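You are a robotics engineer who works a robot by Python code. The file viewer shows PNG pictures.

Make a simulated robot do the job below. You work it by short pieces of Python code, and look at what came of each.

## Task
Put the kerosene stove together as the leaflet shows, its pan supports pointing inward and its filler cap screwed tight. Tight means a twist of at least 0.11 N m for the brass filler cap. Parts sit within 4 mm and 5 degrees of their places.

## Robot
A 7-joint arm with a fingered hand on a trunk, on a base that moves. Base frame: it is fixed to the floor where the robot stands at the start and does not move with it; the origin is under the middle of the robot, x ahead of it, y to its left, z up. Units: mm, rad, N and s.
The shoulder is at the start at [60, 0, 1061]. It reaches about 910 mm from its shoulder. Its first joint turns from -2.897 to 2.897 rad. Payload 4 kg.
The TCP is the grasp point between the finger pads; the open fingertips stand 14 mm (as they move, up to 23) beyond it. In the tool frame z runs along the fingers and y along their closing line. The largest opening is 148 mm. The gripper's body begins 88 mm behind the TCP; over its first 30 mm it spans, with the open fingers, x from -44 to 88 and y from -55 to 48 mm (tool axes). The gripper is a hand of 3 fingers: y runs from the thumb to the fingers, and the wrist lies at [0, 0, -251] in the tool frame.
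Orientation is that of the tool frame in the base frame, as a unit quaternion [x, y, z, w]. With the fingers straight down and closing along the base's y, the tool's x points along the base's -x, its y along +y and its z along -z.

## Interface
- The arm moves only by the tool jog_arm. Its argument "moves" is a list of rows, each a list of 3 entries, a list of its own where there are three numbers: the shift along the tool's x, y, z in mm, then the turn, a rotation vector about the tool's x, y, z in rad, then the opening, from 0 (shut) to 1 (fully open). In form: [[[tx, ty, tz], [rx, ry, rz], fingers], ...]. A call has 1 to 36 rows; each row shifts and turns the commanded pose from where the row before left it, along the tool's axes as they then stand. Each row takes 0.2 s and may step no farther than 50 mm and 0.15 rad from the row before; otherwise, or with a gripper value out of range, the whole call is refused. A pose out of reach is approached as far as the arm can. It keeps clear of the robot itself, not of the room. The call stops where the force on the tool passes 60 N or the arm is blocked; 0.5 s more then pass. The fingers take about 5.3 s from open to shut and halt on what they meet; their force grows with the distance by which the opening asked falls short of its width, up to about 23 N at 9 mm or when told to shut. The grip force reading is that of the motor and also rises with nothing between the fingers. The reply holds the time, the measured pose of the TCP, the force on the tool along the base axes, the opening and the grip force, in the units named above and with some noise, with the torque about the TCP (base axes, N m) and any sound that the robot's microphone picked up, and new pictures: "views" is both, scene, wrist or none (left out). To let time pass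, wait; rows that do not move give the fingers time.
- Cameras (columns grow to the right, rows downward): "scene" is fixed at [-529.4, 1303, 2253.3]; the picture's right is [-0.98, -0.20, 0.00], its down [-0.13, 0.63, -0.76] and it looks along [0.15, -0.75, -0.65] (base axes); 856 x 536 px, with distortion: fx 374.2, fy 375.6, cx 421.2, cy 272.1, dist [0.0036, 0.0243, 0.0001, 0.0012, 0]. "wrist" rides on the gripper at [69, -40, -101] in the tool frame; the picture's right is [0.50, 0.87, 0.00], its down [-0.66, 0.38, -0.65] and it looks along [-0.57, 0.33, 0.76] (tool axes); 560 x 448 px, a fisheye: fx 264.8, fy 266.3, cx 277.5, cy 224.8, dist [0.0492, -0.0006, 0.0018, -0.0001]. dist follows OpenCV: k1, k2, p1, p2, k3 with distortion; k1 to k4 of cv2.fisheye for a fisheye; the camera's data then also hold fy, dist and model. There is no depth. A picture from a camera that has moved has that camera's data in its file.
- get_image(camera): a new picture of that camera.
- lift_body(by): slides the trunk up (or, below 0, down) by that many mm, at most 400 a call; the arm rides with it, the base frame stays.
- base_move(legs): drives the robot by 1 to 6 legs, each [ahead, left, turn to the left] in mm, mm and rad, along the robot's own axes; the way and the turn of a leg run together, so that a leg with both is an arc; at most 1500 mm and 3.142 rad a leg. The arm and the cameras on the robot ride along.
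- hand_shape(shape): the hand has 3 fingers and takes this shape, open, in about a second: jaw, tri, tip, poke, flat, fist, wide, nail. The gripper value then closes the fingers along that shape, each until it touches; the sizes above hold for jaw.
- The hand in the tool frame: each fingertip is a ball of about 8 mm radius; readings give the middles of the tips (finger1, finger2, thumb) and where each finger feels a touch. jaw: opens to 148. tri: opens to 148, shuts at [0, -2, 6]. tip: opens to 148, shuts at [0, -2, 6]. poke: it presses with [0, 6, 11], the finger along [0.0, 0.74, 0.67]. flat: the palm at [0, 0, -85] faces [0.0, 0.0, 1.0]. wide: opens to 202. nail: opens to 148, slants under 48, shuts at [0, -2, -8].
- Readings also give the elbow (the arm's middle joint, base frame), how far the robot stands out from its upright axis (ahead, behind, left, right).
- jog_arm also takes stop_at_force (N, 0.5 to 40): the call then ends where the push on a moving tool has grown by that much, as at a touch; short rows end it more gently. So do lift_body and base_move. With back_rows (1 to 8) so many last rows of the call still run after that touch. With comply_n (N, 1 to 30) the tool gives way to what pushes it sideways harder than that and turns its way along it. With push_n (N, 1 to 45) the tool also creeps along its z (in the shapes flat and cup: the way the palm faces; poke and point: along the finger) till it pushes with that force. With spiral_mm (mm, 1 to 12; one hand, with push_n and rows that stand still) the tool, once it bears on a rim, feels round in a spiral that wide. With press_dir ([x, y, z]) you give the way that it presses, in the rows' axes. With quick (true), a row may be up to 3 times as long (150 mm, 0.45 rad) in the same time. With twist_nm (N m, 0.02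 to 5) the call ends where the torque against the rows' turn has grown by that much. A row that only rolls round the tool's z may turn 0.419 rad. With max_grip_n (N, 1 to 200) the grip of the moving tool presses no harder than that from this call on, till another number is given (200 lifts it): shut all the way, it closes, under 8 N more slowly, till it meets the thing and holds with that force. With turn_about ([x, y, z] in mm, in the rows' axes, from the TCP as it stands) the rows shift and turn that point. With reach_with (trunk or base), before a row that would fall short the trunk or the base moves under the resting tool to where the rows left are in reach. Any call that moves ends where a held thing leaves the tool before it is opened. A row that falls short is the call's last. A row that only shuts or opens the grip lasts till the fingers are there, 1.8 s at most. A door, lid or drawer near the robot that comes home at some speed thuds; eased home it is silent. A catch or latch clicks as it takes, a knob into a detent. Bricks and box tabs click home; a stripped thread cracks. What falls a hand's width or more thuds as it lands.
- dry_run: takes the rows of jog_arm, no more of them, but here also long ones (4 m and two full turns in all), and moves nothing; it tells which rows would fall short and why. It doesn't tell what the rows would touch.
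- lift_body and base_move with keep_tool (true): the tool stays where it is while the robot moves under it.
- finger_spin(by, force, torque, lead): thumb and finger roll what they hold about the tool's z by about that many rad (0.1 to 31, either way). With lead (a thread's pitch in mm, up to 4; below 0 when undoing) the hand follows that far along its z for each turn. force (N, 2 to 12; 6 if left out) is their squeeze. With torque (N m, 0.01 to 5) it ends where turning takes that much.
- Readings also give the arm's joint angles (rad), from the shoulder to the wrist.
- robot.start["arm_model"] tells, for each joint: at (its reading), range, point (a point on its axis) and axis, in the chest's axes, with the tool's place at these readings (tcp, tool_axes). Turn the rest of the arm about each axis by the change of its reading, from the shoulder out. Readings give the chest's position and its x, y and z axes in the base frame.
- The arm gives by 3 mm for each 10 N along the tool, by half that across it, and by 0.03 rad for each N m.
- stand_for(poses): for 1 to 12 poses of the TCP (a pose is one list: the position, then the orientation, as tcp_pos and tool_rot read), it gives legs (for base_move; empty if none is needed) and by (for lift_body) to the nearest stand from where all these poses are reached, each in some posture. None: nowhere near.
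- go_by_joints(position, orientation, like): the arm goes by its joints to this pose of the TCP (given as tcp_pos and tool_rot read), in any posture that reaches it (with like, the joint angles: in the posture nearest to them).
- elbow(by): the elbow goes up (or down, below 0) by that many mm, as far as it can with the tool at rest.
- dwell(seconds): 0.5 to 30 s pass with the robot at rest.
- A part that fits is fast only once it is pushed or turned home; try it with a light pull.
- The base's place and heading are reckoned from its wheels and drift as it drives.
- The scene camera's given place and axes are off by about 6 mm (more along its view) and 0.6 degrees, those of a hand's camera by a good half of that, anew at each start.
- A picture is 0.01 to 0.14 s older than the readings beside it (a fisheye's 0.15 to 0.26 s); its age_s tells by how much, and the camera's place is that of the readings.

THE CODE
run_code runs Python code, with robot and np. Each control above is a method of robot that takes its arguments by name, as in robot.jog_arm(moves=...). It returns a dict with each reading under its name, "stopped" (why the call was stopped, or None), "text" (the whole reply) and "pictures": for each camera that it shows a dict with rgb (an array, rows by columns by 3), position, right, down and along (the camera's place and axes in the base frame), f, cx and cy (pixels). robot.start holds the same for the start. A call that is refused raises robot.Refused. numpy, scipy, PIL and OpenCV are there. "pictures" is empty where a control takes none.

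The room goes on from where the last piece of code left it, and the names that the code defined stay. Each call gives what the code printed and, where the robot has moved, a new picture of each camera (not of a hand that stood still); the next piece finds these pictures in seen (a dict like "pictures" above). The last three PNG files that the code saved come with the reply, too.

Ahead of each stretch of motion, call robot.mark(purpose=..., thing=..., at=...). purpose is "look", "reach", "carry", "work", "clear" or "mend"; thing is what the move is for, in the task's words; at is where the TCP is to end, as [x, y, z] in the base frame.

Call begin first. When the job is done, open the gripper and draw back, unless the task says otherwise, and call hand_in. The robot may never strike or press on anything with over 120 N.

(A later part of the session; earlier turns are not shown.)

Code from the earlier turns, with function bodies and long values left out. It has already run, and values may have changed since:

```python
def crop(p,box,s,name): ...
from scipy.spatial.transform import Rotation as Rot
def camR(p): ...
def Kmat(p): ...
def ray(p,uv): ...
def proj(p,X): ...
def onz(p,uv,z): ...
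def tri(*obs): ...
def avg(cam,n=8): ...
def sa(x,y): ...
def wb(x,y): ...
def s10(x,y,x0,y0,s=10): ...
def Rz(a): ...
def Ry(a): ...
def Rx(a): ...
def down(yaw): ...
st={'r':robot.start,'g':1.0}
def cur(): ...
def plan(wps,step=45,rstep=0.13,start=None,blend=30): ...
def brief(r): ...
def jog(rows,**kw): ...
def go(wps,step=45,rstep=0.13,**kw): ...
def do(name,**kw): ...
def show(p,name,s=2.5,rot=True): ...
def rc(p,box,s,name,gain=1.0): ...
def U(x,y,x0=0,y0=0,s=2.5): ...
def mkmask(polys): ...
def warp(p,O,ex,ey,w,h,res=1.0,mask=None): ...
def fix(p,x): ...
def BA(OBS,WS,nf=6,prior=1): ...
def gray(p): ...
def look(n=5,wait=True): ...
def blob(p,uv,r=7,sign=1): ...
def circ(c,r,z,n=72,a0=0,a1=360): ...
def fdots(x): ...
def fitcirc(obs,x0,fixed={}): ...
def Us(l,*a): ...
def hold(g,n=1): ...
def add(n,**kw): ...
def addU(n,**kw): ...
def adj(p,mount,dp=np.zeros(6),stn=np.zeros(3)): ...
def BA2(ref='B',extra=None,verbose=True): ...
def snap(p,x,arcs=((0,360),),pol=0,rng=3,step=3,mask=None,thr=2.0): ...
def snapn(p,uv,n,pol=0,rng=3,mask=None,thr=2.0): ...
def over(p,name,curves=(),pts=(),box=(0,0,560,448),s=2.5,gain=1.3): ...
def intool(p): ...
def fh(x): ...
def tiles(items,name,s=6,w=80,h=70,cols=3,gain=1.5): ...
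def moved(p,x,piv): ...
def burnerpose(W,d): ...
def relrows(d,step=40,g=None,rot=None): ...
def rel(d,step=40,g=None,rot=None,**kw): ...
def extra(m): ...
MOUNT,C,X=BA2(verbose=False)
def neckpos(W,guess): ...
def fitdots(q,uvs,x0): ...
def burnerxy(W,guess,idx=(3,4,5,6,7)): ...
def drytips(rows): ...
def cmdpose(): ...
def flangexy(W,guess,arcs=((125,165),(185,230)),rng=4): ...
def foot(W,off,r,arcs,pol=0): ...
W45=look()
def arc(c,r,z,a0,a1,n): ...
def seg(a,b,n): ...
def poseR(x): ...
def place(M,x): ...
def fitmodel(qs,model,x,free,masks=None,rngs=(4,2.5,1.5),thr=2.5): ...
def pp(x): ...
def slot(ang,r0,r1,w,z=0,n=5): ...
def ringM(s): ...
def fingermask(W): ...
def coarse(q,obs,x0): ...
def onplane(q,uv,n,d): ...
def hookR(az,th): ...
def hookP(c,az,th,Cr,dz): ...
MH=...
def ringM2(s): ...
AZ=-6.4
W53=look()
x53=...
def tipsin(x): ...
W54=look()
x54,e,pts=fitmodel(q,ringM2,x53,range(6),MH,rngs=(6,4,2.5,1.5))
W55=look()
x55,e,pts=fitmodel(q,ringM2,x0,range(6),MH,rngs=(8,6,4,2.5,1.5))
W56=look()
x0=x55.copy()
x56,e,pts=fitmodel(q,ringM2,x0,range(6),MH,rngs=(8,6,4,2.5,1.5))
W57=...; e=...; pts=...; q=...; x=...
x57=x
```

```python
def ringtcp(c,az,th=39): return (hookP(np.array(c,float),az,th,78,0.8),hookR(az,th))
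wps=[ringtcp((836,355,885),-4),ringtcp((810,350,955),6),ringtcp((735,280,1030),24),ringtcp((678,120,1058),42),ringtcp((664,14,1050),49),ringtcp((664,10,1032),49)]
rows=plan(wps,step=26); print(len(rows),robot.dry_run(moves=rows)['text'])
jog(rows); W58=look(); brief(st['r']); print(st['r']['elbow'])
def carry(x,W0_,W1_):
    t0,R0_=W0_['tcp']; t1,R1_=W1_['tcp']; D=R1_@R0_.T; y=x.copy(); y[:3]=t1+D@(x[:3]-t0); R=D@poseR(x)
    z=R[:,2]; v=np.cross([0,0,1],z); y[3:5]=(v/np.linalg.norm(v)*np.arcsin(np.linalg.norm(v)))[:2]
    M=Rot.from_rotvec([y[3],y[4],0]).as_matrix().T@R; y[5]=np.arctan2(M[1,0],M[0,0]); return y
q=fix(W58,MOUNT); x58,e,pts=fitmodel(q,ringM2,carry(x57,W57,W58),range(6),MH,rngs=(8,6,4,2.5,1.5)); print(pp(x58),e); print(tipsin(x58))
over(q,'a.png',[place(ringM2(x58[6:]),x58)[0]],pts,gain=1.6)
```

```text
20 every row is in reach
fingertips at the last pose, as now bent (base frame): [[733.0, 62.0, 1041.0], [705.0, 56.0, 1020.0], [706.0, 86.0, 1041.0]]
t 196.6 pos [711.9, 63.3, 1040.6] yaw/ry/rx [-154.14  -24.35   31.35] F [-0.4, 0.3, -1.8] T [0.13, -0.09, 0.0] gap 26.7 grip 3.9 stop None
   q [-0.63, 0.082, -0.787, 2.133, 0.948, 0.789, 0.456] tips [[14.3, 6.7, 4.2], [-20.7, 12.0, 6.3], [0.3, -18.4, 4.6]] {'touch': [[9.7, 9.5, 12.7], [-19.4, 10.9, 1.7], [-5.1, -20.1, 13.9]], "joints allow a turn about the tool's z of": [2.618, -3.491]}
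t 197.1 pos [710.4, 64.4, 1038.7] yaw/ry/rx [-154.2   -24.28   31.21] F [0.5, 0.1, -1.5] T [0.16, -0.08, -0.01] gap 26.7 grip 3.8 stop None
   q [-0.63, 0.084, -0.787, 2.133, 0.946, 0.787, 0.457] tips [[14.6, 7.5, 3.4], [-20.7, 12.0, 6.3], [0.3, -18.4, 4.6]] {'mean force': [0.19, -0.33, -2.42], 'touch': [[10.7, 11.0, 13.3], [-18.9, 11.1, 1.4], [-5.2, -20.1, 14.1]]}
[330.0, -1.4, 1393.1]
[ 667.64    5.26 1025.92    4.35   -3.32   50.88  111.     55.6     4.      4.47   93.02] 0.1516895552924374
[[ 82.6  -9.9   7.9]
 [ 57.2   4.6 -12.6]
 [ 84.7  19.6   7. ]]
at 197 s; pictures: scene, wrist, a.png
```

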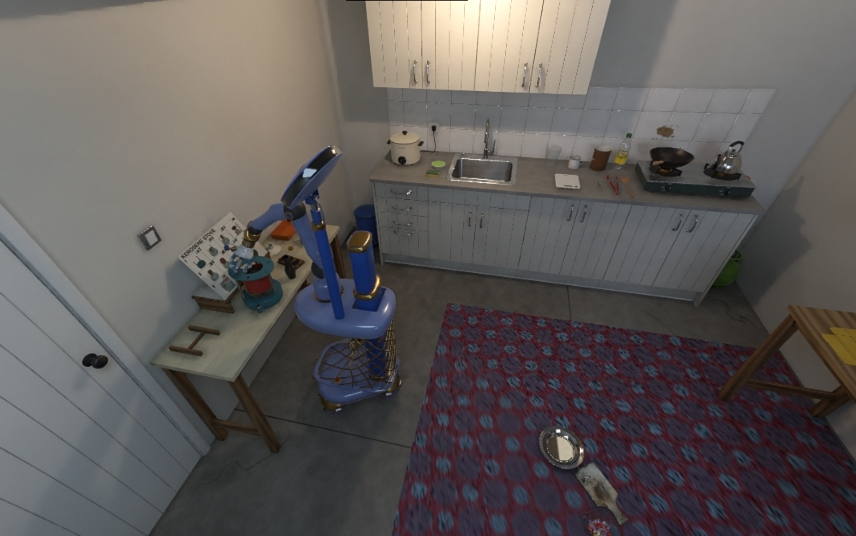

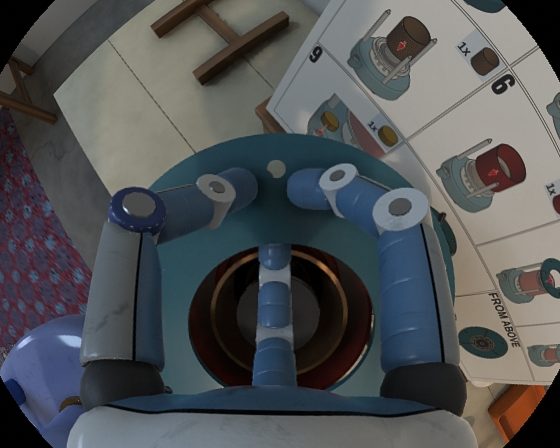

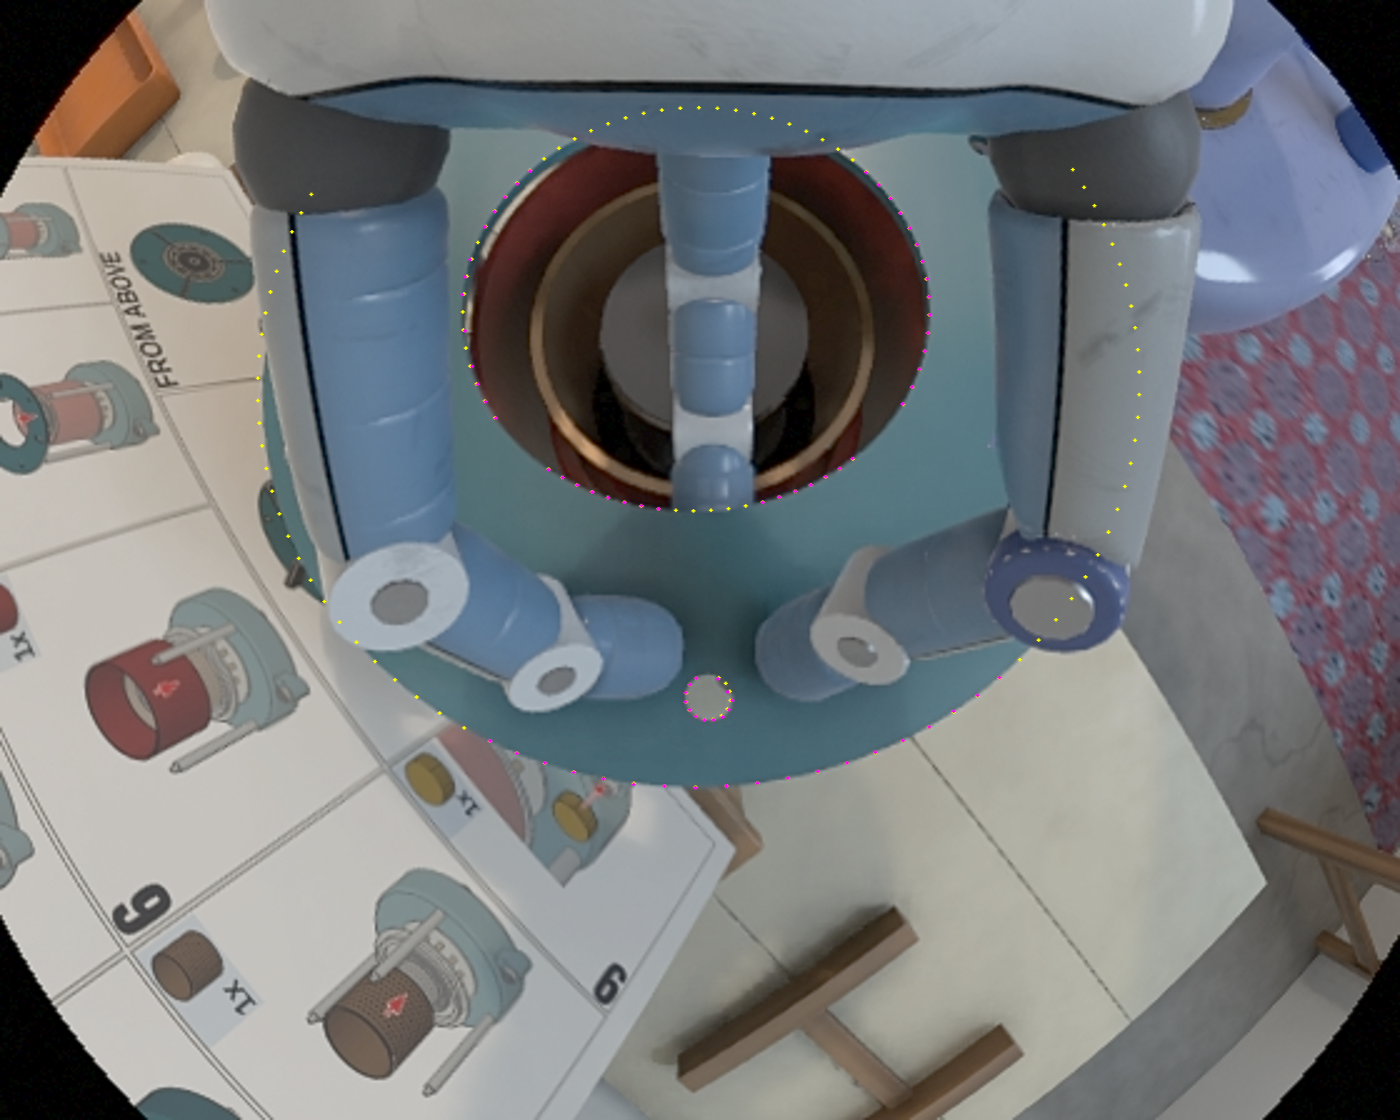

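```python
q45=fix(W45,MOUNT)
pins=onz(q45,Us([(791,1067),(1011,542),(503,538)]),1009.3); pc=pins.mean(0); print(pins,pc,np.linalg.norm(pins-pc,axis=1),np.degrees(np.arctan2(*(pins-pc).T[1::-1])))
def stoveM(s): return np.vstack([arc((0,0),s[0],0,0,355,72),arc((0,0),s[1],0,0,355,72)])
xs45,e,_=fitmodel(q45,stoveM,[664.5,9,986,0,0,0,46.2,48.9],[0,1,6,7],None,rngs=(2,1.5)); print(pp(xs45),e)
q=fix(W58,MOUNT)
c,e=fitcirc([(q,Us([(537,340),(868,340),(620,473),(790,472),(640,196),(790,199)]))],[664,9,986,47.5],{3:47.5}); print(c,e)
xs58,e,pts2=fitmodel(q,stoveM,np.r_[c[:3],0,0,0,xs45[6:]],[0,1,2],MH,rngs=(1.5,1.2)); print(pp(xs58),e)
xs58b,e,_=fitmodel(q,stoveM,xs58,[0,1,2,3,4],MH,rngs=(1.5,1.2)); print(pp(xs58b),e)
for W,x in((W53,x53),(W54,x54)):
    x0=x.copy(); x0[3:5]=0; x0[2]=830
    xa,e,_=fitmodel(fix(W,MOUNT),ringM2,x0,[0,1,2,5,7,8,9,10],MH); print(pp(xa),e)
over(q,'a.png',[place(stoveM(xs58[6:]),xs58)[0],pins+xs58[:3]-xs45[:3]],[],box=(170,40,410,300),s=5,gain=1.6)
```

```text
[[ 569.499   17.388 1009.3  ]
 [ 702.792  -77.261 1009.3  ]
 [ 718.477   85.334 1009.3  ]] [ 663.589    8.487 1009.3  ] [94.51  94.285 94.436] [174.596 -65.431  54.464]
[664.89   8.29 986.     0.     0.     0.    46.06  49.34] 0.09163583545292939
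[665.33   5.89 988.38  47.5 ] 1.2
[665.01   4.78 987.67   0.     0.     0.    46.06  49.34] 0.10546630050706043
[665.01   4.78 987.53  -0.21   0.19   0.    46.06  49.34] 0.0977897362468533
[838.24 353.28 829.38   0.     0.    -6.18 111.    55.65   0.96   4.46  93.14] 0.15739819043633418
[840.21 352.36 830.75   0.     0.    -5.85 111.    55.59   0.74   4.29  92.81] 0.1278159546395801
at 197 s; pictures: a.png
```

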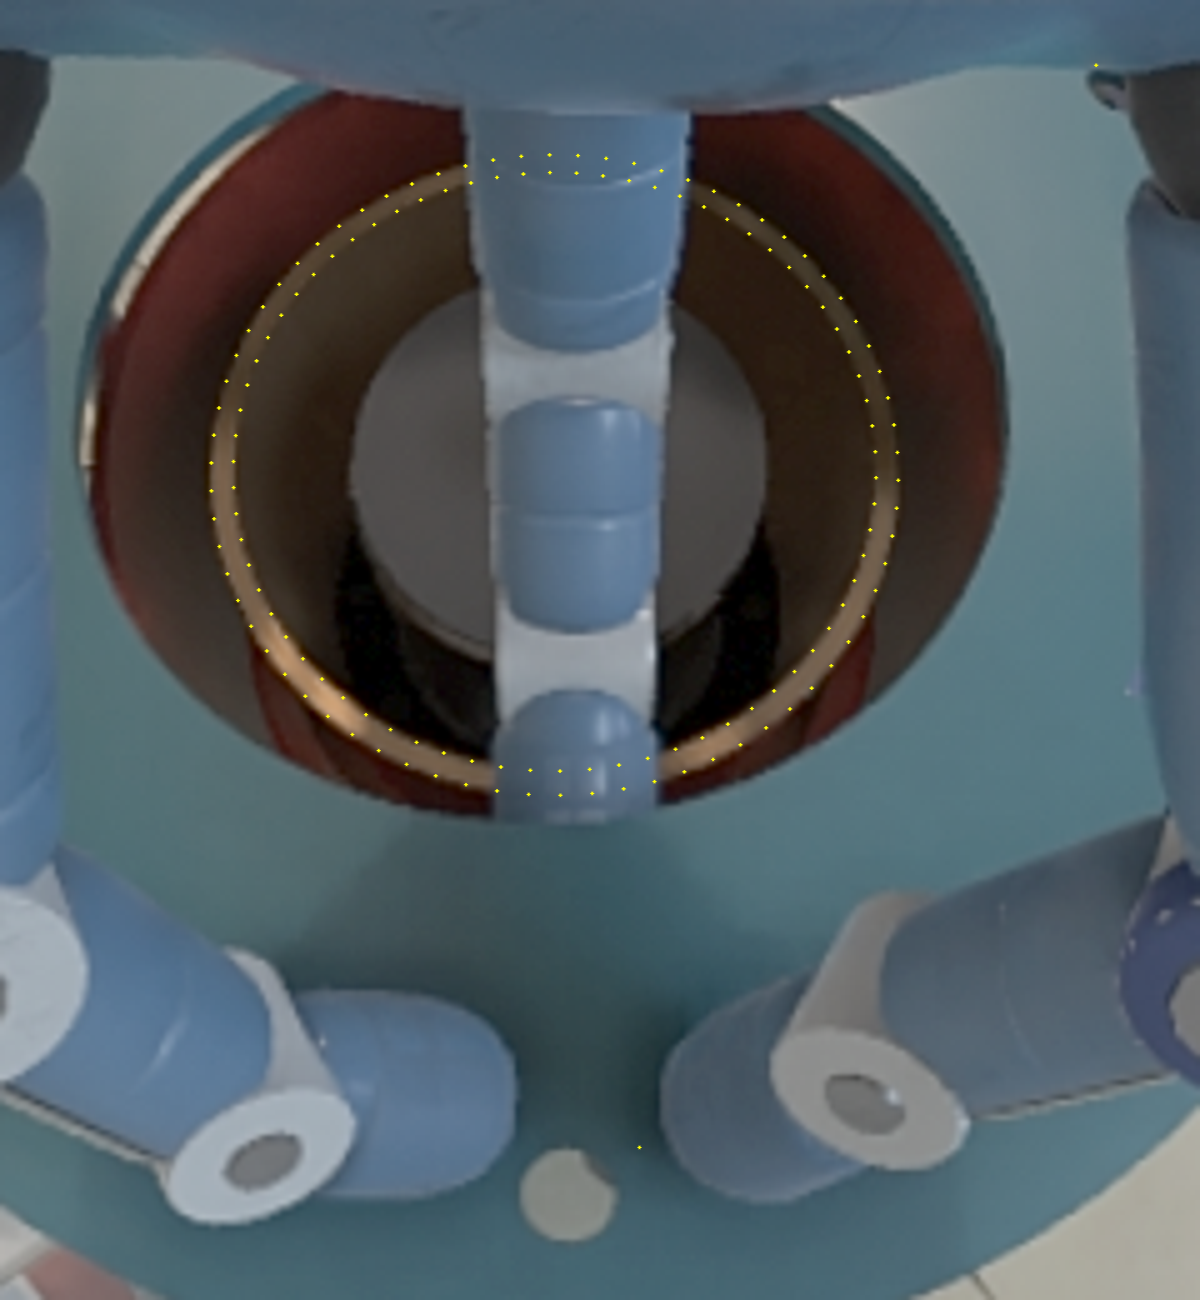

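```python
SH=np.array([111,55.6,0.85,4.4,93.0])*1.014
poff=pc[:2]-xs45[:2]; PY=54.5
def measure(W,xr0,xs0):
    q=fix(W,MOUNT); xr0=np.r_[xr0[:6],SH]
    xr,e,pts=fitmodel(q,ringM2,xr0,range(6),MH,rngs=(7,5,3,2,1.5))
    best=None
    for dx in(-2.5,0,2.5):
        for dy in(-2.5,0,2.5):
            y=xs0.copy(); y[:2]+=[dx,dy]; y,e2,pp_=fitmodel(q,stoveM,y,[0,1,2],MH,rngs=(1.8,1.2))
            sc=len(pp_[0])/(e2+0.1)
            if best is None or sc>best[0]: best=(sc,y,e2)
    xs=best[1]; c=np.r_[xs[:2]+poff,xs[2]+23.3]
    P=np.array([c+Rz(PY+a)@[94.35,0,0] for a in(0,120,240)]); Hs=np.array([xr[:3]+poseR(xr)@Rz(a)@[SH[4],0,-4] for a in(0,120,240)])
    print('ring',pp(xr)[:6],round(e,2),'stove',c.round(2),round(best[2],2)); print('hole-pin\n',(Hs-P).round(1))
    return xr,xs,c,P
def goal(xr,c,tilt,gap,dyaw=0):
    Rt=Rz(PY+dyaw)@Ry(-tilt); ct=c+[0,0,gap+4+47*np.sin(np.radians(tilt))]
    D=Rt@poseR(xr).T; t,R=cur(); return ct+D@(t-xr[:3]),D@R
x0=x58.copy(); x0[2]-=4
xr,xs,c,P=measure(W58,x0,xs58)
tg,Rg=goal(xr,c,3.8,2.0); print(tg-cur()[0],np.degrees(Rot.from_matrix(Rg@cur()[1].T).as_rotvec()))
```

```text
ring [ 667.15    4.56 1021.47    5.67   -4.46   50.87] 0.11 stove [ 663.71    4.97 1010.97] 0.1
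hole-pin
 [[ 8.  -4.3 18.4]
 [ 4.8  6.2  0.8]
 [-1.5 -2.   0.4]]
[-6.812  3.77  -5.799] [-2.783  1.971  3.624]
at 197 s; pictures: none, as the robot has not moved
```

```python
tg,Rg=goal(xr,c,3.8,3.0)
r=jog(plan([(tg,Rg)],step=2.5,rstep=0.03))
W59=look(); brief(st['r']); xr,xs,c,P=measure(W59,carry(xr,W58,W59),xs); print(tipsin(xr))
over(fix(W59,MOUNT),'a.png',[P],[],box=(170,40,410,300),s=5,gain=1.6)
```

```text
t 198.7 pos [704.1, 68.7, 1034.6] yaw/ry/rx [-152.11  -20.57   29.57] F [0.2, -0.5, -2.7] T [0.19, -0.12, -0.02] gap 26.7 grip 3.9 stop None
   q [-0.641, 0.101, -0.78, 2.103, 0.866, 0.827, 0.492] tips [[14.6, 7.5, 3.4], [-20.7, 12.0, 6.3], [0.3, -18.4, 4.6]] {'touch': [[10.4, 9.9, 12.7], [-18.9, 10.9, 2.7], [-4.4, -20.8, 13.2]], "joints allow a turn about the tool's z of": [2.793, -3.491]}
t 199.2 pos [704.1, 68.7, 1034.7] yaw/ry/rx [-152.11  -20.57   29.57] F [0.2, 0.1, -1.7] T [0.19, -0.09, 0.0] gap 26.7 grip 3.4 stop None
   q [-0.641, 0.101, -0.78, 2.103, 0.866, 0.827, 0.492] tips [[14.6, 7.5, 3.4], [-20.7, 12.0, 6.3], [0.3, -18.4, 4.6]] {'mean force': [-0.19, 0.06, -2.44], 'touch': [[11.1, 10.8, 12.8], [-18.6, 10.9, 1.8], [-4.8, -19.8, 13.9]]}
ring [ 664.03    6.92 1017.62    4.13   -3.58   53.46] 0.11 stove [ 663.74    5.9  1009.42] 0.09
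hole-pin
 [[ 1.6 -0.1 13.2]
 [ 0.9  3.2 -0.8]
 [-0.9  0.8  0.3]]
[[83.9 -9.5 11.4]
 [57.2  4.9 -7.4]
 [85.6 20.1 10.9]]
at 199 s; pictures: scene, wrist, a.png
```

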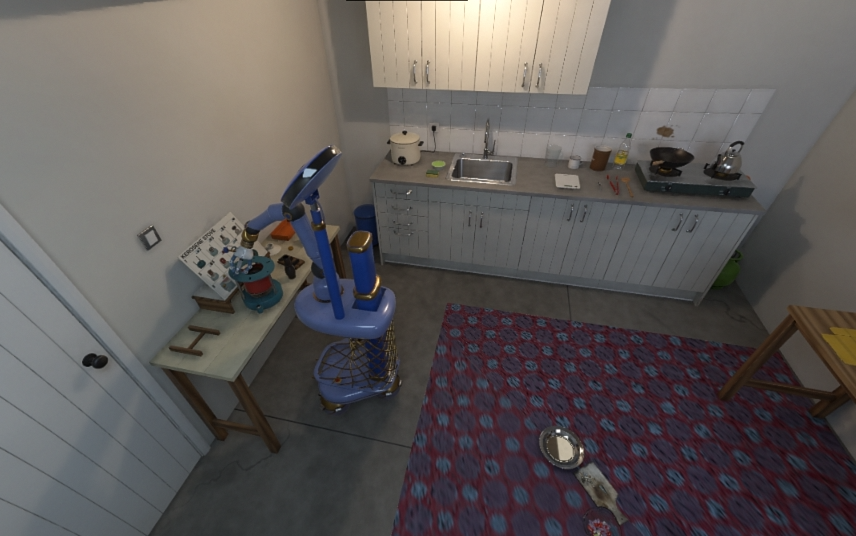

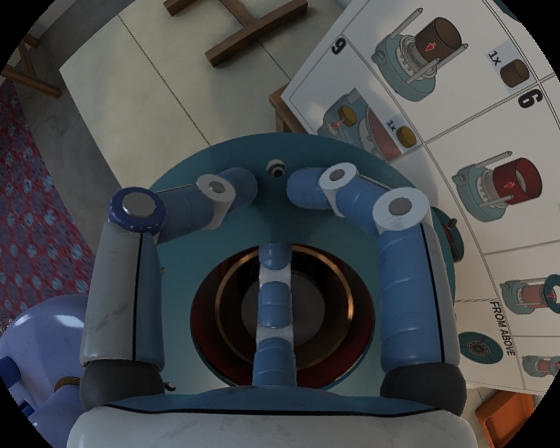

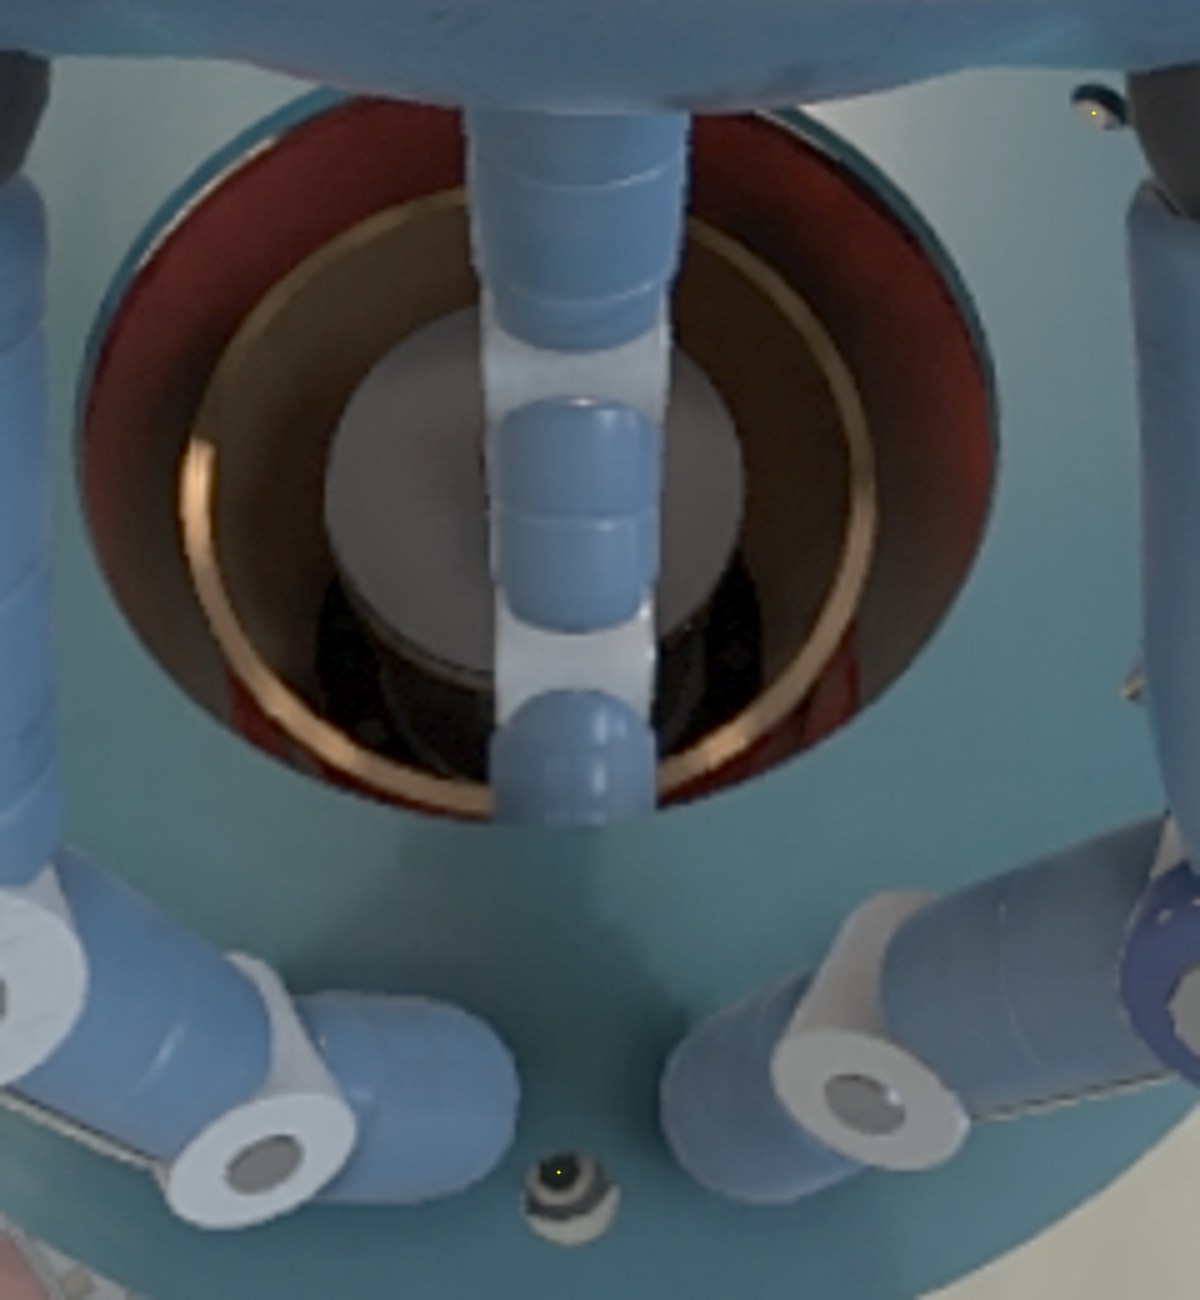

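```python
q=fix(W59,MOUNT)
Hm=[place(arc(Rz(a)@[SH[4],0,0],4.4,0,0,330,12),xr)[0] for a in(0,120,240)]
over(q,'a.png',Hm+[P],[],box=(365,40,415,85),s=16,gain=1.6)
uv=U(1099,107,170,40,5); n=poseR(xr)[:,2]; hh=onplane(q,uv,n,n@xr[:3]); print(hh-4*n-P[1])
uv=U(571,1197,170,40,5); hh=onplane(q,uv,n,n@xr[:3]); print(hh-4*n-P[0], onz(q,U(559,1171,170,40,5),P[0][2])-P[0])
```

```text
[ 1.485  1.094 -0.966]
[-0.334  1.639 13.181] [-0.131 -0.027  0.   ]
at 199 s; pictures: a.png
```

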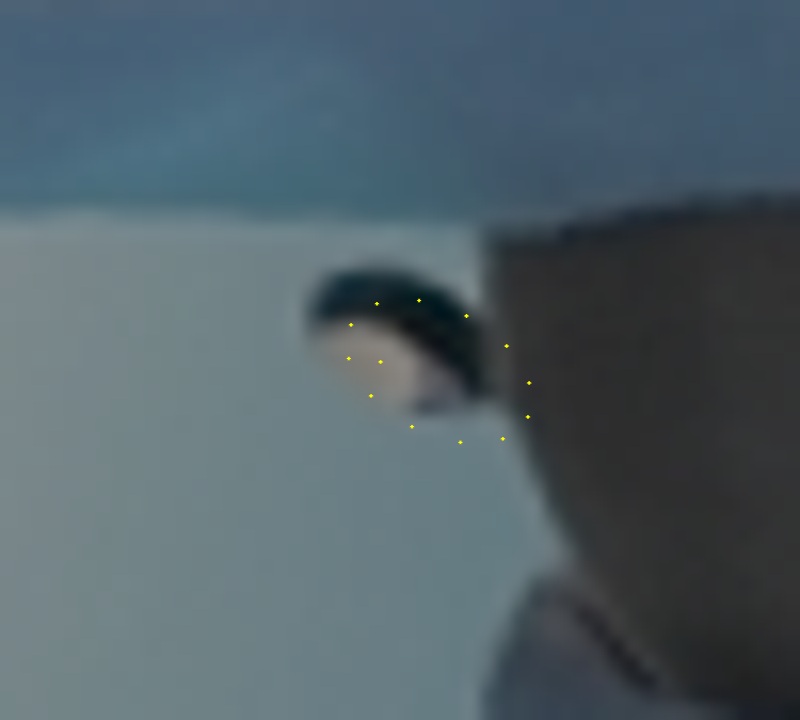

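```python
p,R=cur()
r=jog(plan([(p+[-0.5,-1.1,-1],),(p+[-0.5,-1.1,-9],)],step=2),stop_at_force=5)
W60=look(); brief(st['r']); xr,xs,c,P=measure(W60,carry(xr,W59,W60),xs); print(tipsin(xr))
over(fix(W60,MOUNT),'a.png',[P],[],box=(170,40,410,300),s=5,gain=1.6)
```

```text
t 200.6 pos [705.4, 67.1, 1025.1] yaw/ry/rx [-152.16  -20.59   29.42] F [-0.6, -1.2, -2.9] T [0.12, -0.1, 0.0] gap 26.6 grip 3.6 stop None
   q [-0.628, 0.12, -0.775, 2.117, 0.901, 0.819, 0.452] tips [[14.6, 7.5, 3.4], [-20.7, 12.0, 6.3], [-0.1, -18.3, 5.3]] {'touch': [[10.2, 10.2, 13.7], [-19.5, 10.5, 2.0], [-6.0, -19.0, 14.4]], "joints allow a turn about the tool's z of": [2.618, -3.491]}
t 201.1 pos [705.4, 67.1, 1025.3] yaw/ry/rx [-152.16  -20.59   29.42] F [-0.8, -1.2, -2.3] T [0.15, -0.09, -0.03] gap 26.6 grip 3.3 stop None
   q [-0.628, 0.12, -0.775, 2.117, 0.899, 0.819, 0.452] tips [[14.6, 7.5, 3.4], [-20.7, 12.0, 6.3], [-0.1, -18.3, 5.3]] {'mean force': [-0.16, -0.72, -2.72], 'touch': [[9.8, 10.0, 13.6], [-18.3, 10.8, 2.8], [-4.6, -20.2, 14.0]]}
ring [ 663.92    5.3  1009.19    3.85   -3.11   54.61] 0.11 stove [ 663.88    5.19 1009.7 ] 0.11
hole-pin
 [[-0.1  0.2  3.6]
 [ 0.4  0.3 -9. ]
 [ 0.5  0.6 -8.1]]
[[ 84.4 -12.2  11.2]
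 [ 58.1   2.6  -7.9]
 [ 86.6  17.4   9.7]]
at 201 s; pictures: scene, wrist, a.png
```

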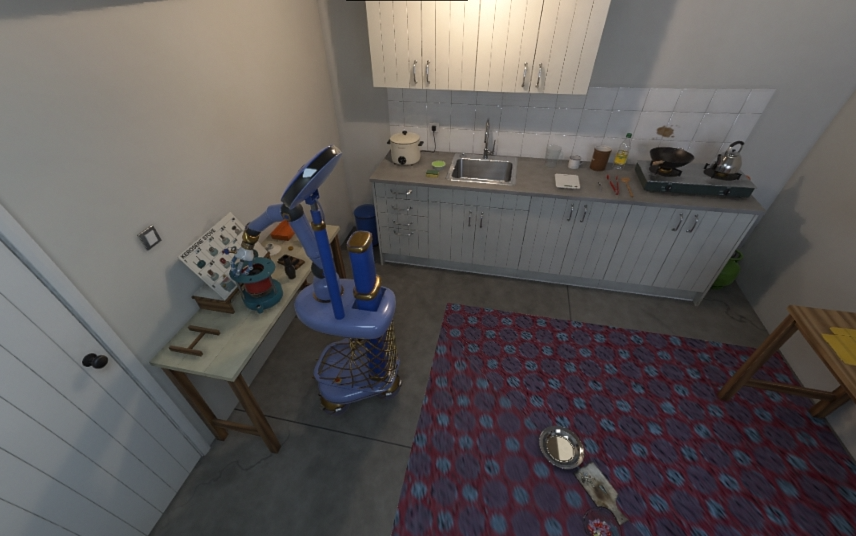

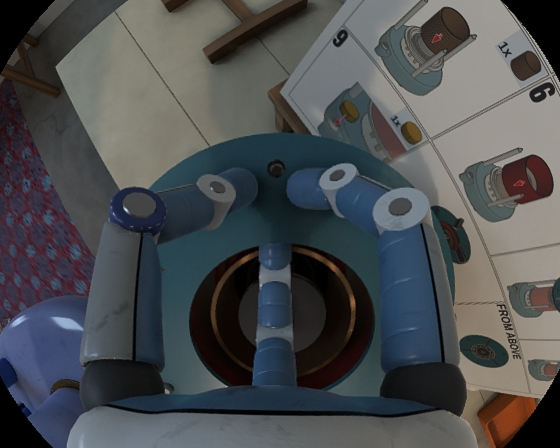

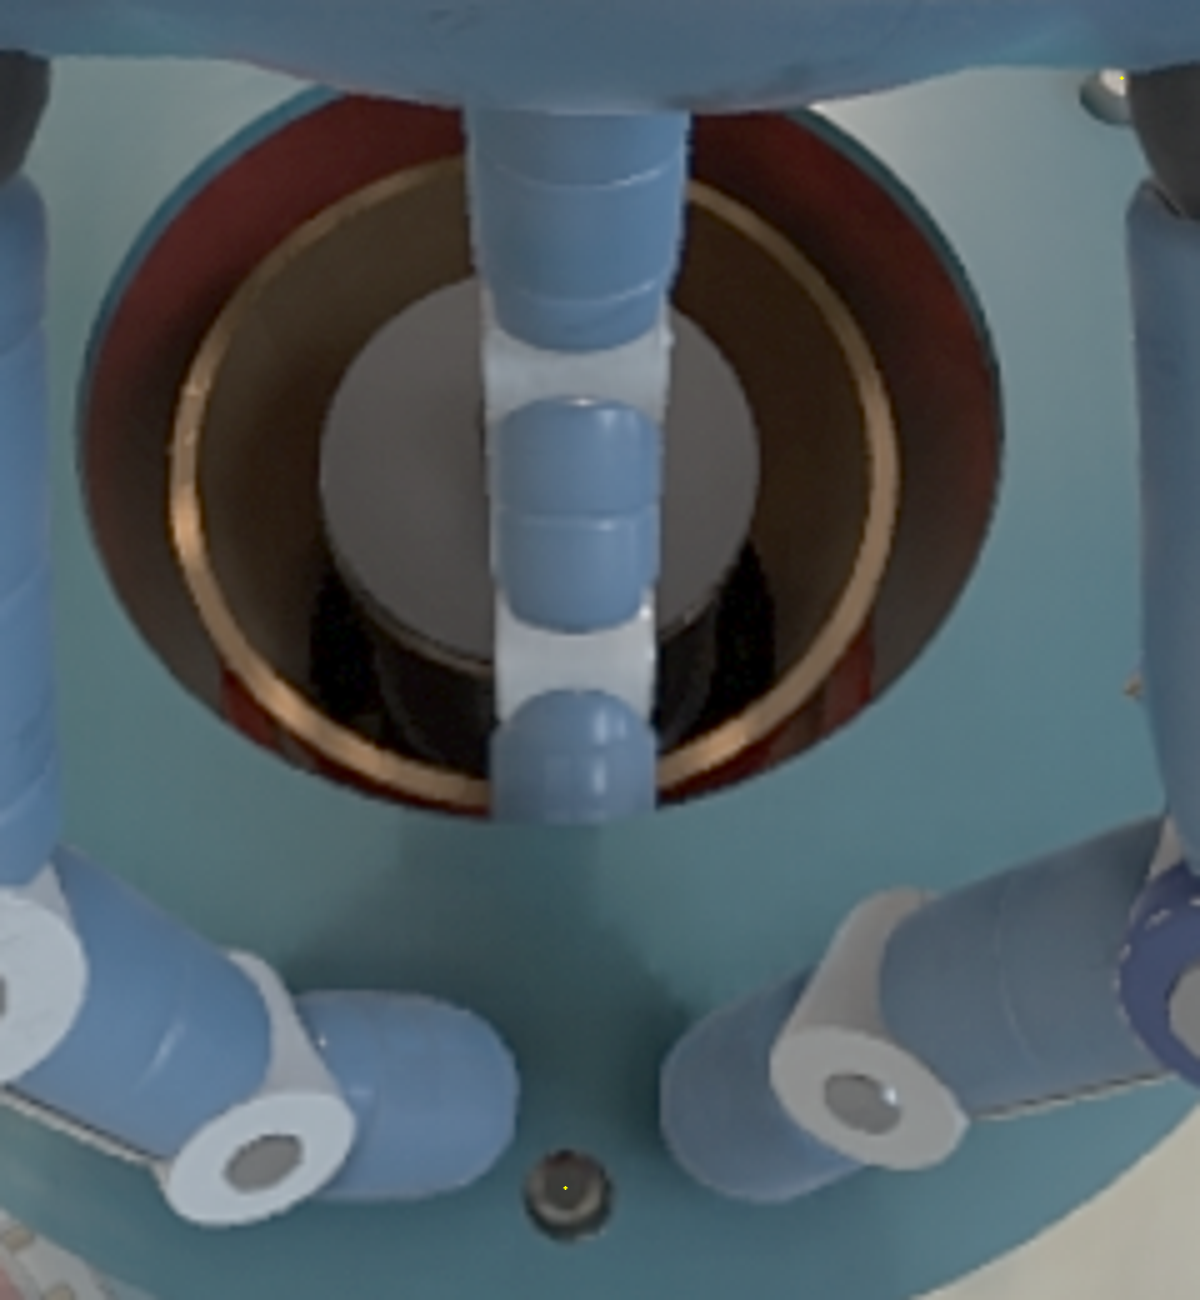

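```python
t,R=cur(); print(t+R@st['r']['fingertips'][1])
r=rel((0,0,-11.5),2,stop_at_force=6)
W61=look(); brief(st['r']); x0=xr.copy(); x0[2]=1003; x0[3:5]*=0.2; xr,xs,c,P=measure(W61,x0,xs); print(tipsin(xr)); t,R=cur(); print(t+R@st['r']['fingertips'][1])
over(fix(W61,MOUNT),'a.png',[P],[],box=(170,40,410,300),s=5,gain=1.6)
```

```text
[ 695.729   54.527 1006.311]
t 202.7 pos [704.9, 67.3, 1014.4] yaw/ry/rx [-152.13  -20.73   29.34] F [-0.5, -0.5, 3.6] T [0.1, -0.12, -0.02] gap 26.7 grip 4.6 stop None
   q [-0.613, 0.143, -0.768, 2.133, 0.941, 0.808, 0.401] tips [[15.2, 6.1, 4.0], [-17.6, 9.5, 4.7], [-0.1, -18.3, 5.3]] {'touch': [[11.0, 9.7, 12.8], [-15.7, 11.5, 5.6], [-5.3, -20.0, 14.3]], "joints allow a turn about the tool's z of": [2.793, -3.316]}
t 203.2 pos [704.9, 67.3, 1014.3] yaw/ry/rx [-152.13  -20.73   29.34] F [-1.0, -0.3, 2.6] T [0.11, -0.11, -0.04] gap 26.6 grip 3.5 stop None
   q [-0.613, 0.143, -0.768, 2.133, 0.941, 0.808, 0.401] tips [[15.2, 6.1, 4.0], [-17.6, 9.5, 4.7], [-0.1, -19.4, 5.1]] {'mean force': [-0.78, -0.82, 2.86], 'touch': [[11.0, 8.9, 12.6], [-16.3, 11.0, 5.8], [-4.9, -19.8, 14.3]]}
ring [ 663.3     4.29 1007.86   -0.86   -0.15   53.37] 0.1 stove [ 662.77    4.17 1010.17] 0.09
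hole-pin
 [[ 2.  -1.1 -7.3]
 [ 0.8  1.9 -6.7]
 [-1.2 -0.6 -4.9]]
[[85.6 -9.   9.8]
 [61.9  5.1 -8.3]
 [86.4 20.8  9. ]]
[696.164  56.891 998.891]
at 203 s; pictures: scene, wrist, a.png
```

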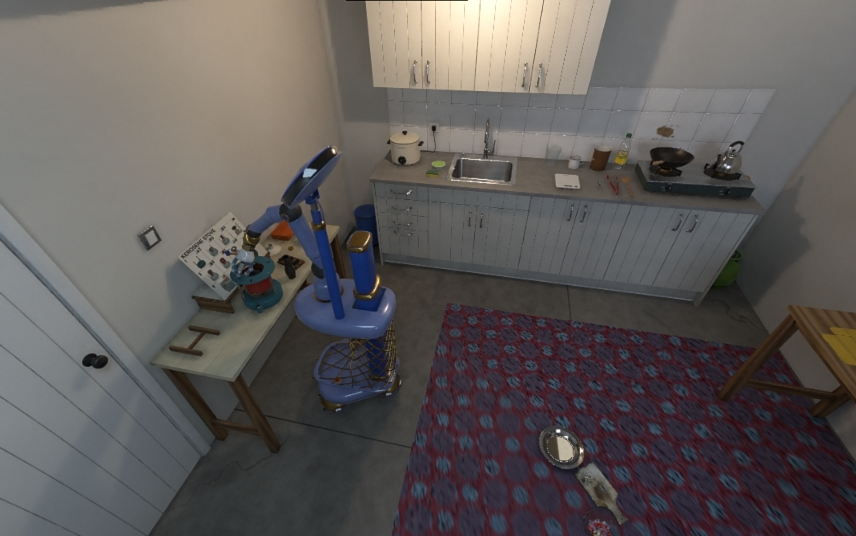

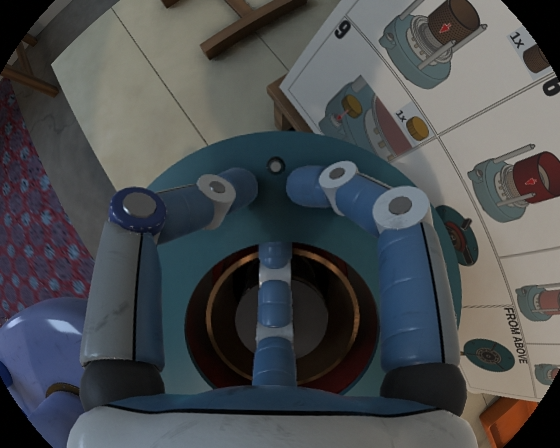

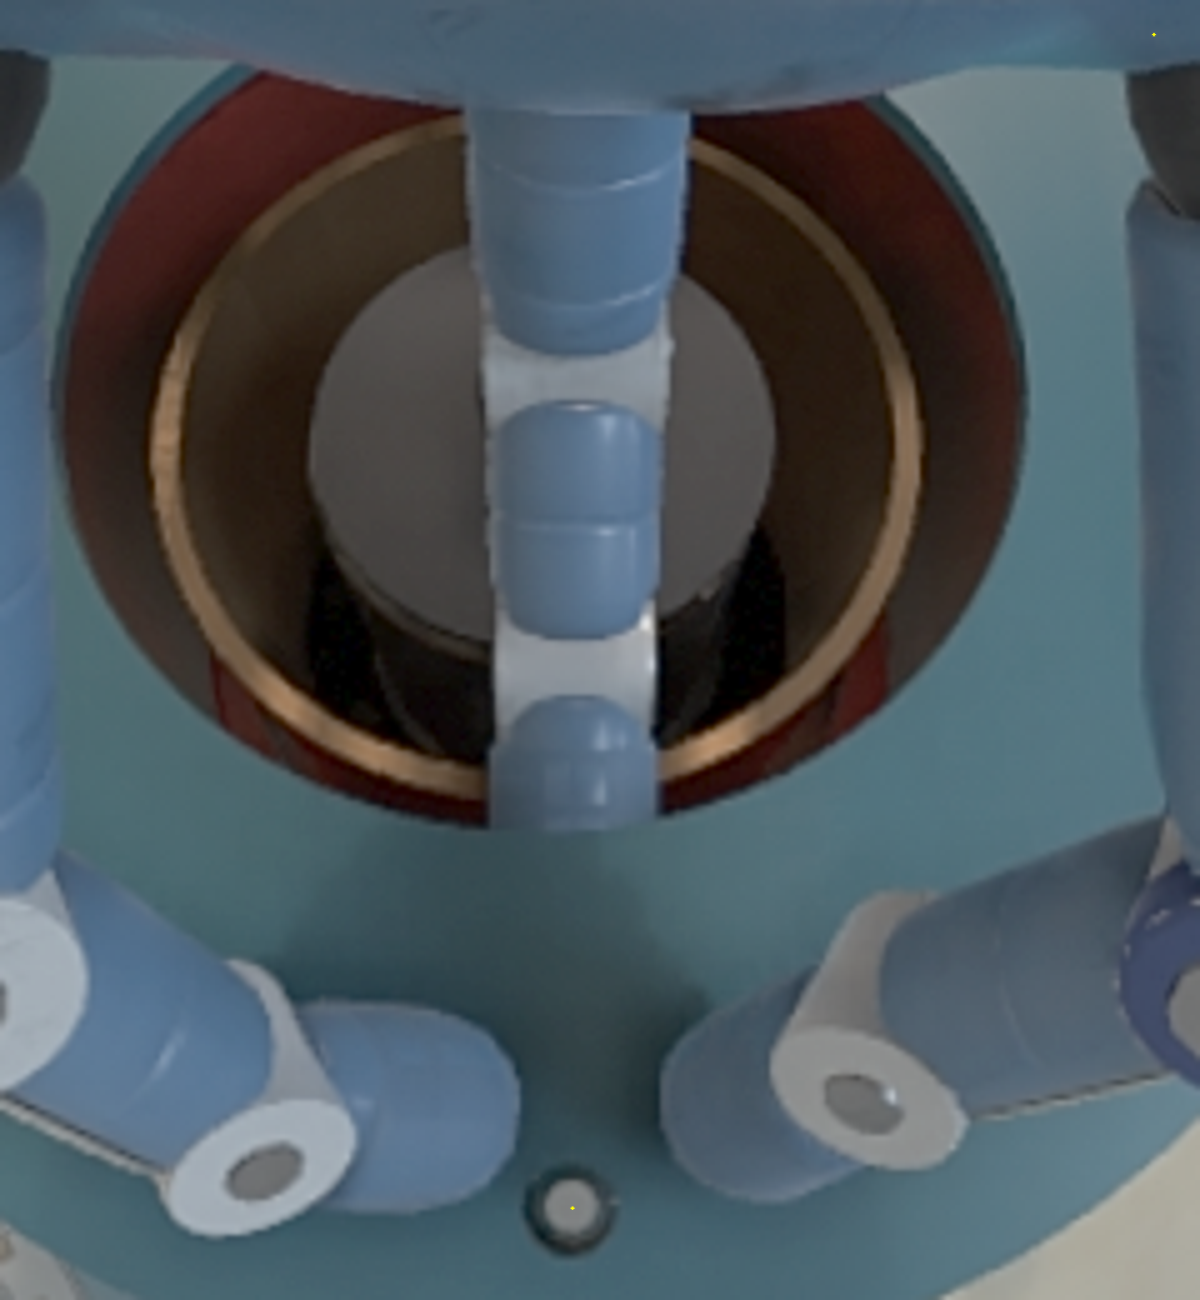

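```python
robot.mark(purpose='clear',thing='top ring',at=[690,48,1060])
p,R=cur(); u=Rz(52)@[1,0,0.]
st['g']=0.225
r=jog(plan([(p+[0,0,1.5]-1*u,)])+hold(0.225,1)+plan([(p+[0,0,2]-17*u,)],step=3,start=(p+[0,0,1.5]-u,R)),stop_at_force=9)
W62=look(); brief(st['r']); x0=xr.copy(); x0[2]=1003; x0[3:5]=0; xr,xs,c,P=measure(W62,x0,xs); print(tipsin(xr))
```

```text
t 205.2 pos [693.9, 54.1, 1015.5] yaw/ry/rx [-151.97  -20.68   29.5 ] F [-0.4, 0.1, -0.1] T [-0.04, 0.0, 0.0] gap 35.0 grip 0.2 stop None
   q [-0.595, 0.112, -0.78, 2.162, 0.918, 0.813, 0.382] tips [[21.3, 11.9, 6.0], [-21.0, 11.7, 5.6], [0.2, -25.3, 6.2]] {"joints allow a turn about the tool's z of": [2.793, -3.316]}
t 205.7 pos [693.9, 54.3, 1015.4] yaw/ry/rx [-152.18  -20.65   29.2 ] F [0.5, 0.2, 0.3] T [0.0, 0.01, 0.0] gap 35.0 grip 0.1 stop None
   q [-0.597, 0.112, -0.78, 2.161, 0.918, 0.813, 0.382] tips [[21.3, 11.9, 6.0], [-21.0, 11.7, 5.6], [0.2, -25.3, 6.2]] {'mean force': [0.1, 0.08, 0.41]}
ring [ 663.97    5.68 1003.9     0.     -0.14   54.33] 0.1 stove [ 663.87    6.28 1009.84] 0.11
hole-pin
 [[  0.3  -0.8  -9.8]
 [  0.2  -0.3 -10.2]
 [ -0.2  -0.7  -9.9]]
[[ 69.9 -17.4  13.7]
 [ 40.6   5.   -7. ]
 [ 71.8  25.3  13.8]]
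at 206 s; pictures: scene, wrist
```

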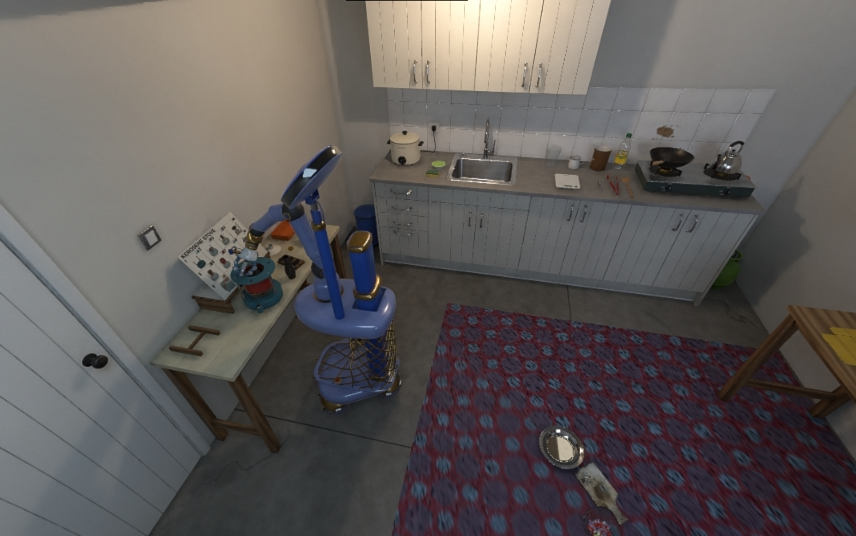

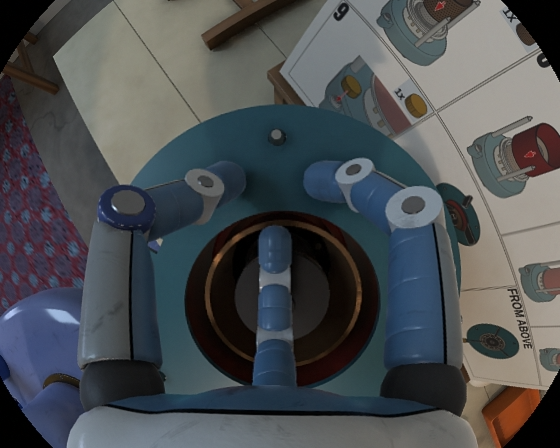

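```python
p,R=cur()
go([(p+[-2,-2,30],),((650,0,1080),down(-65),0.6)],step=25,rstep=0.145)
W63=look(); show(W63,'a.png')
robot.mark(purpose='reach',thing='pan support 1',at=[655,-295,842])
go([((640,-170,1060),down(-50),0.3),((650,-295,990),down(-42)),((652,-300,915),)],step=42)
W64=look(); brief(st['r']); show(W64,'b.png')
```

```text
t 208.8 pos [651.7, -0.2, 1079.8] yaw/ry/rx [-64.68   0.04   0.16] F [1.2, 1.1, 0.3] T [0.03, 0.0, 0.0] gap 88.2 grip 0.1 stop None
   q [-0.712, 0.096, -0.731, 1.801, 0.07, 1.267, -0.48] tips [[45.1, 25.4, 6.1], [-44.7, 25.9, 6.2], [0.2, -52.1, 6.4]] {"joints allow a turn about the tool's z of": [4.363, -2.443]}
t 211.8 pos [650.3, -299.0, 914.9] yaw/ry/rx [-42.2   -0.15   0.07] F [-0.2, -0.1, 0.5] T [-0.02, 0.01, -0.01] gap 45.0 grip 0.0 stop None
   q [0.11, 0.634, -0.74, 1.714, 0.499, 0.991, -1.868] tips [[25.8, 15.4, 4.5], [-26.3, 15.2, 5.9], [-0.3, -29.9, 6.0]] {"joints allow a turn about the tool's z of": [5.236, -2.269]}
t 212.3 pos [650.3, -299.5, 915.0] yaw/ry/rx [-42.2   -0.15   0.07] F [0.3, 0.5, -0.3] T [-0.01, 0.01, 0.0] gap 45.0 grip 0.1 stop None
   q [0.112, 0.634, -0.74, 1.71, 0.499, 0.993, -1.868] tips [[25.8, 15.4, 4.5], [-26.3, 15.2, 5.9], [-0.3, -29.9, 6.0]] {'mean force': [-0.14, 0.2, 0.27]}
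at 212 s; pictures: scene, wrist, a.png, b.png
```

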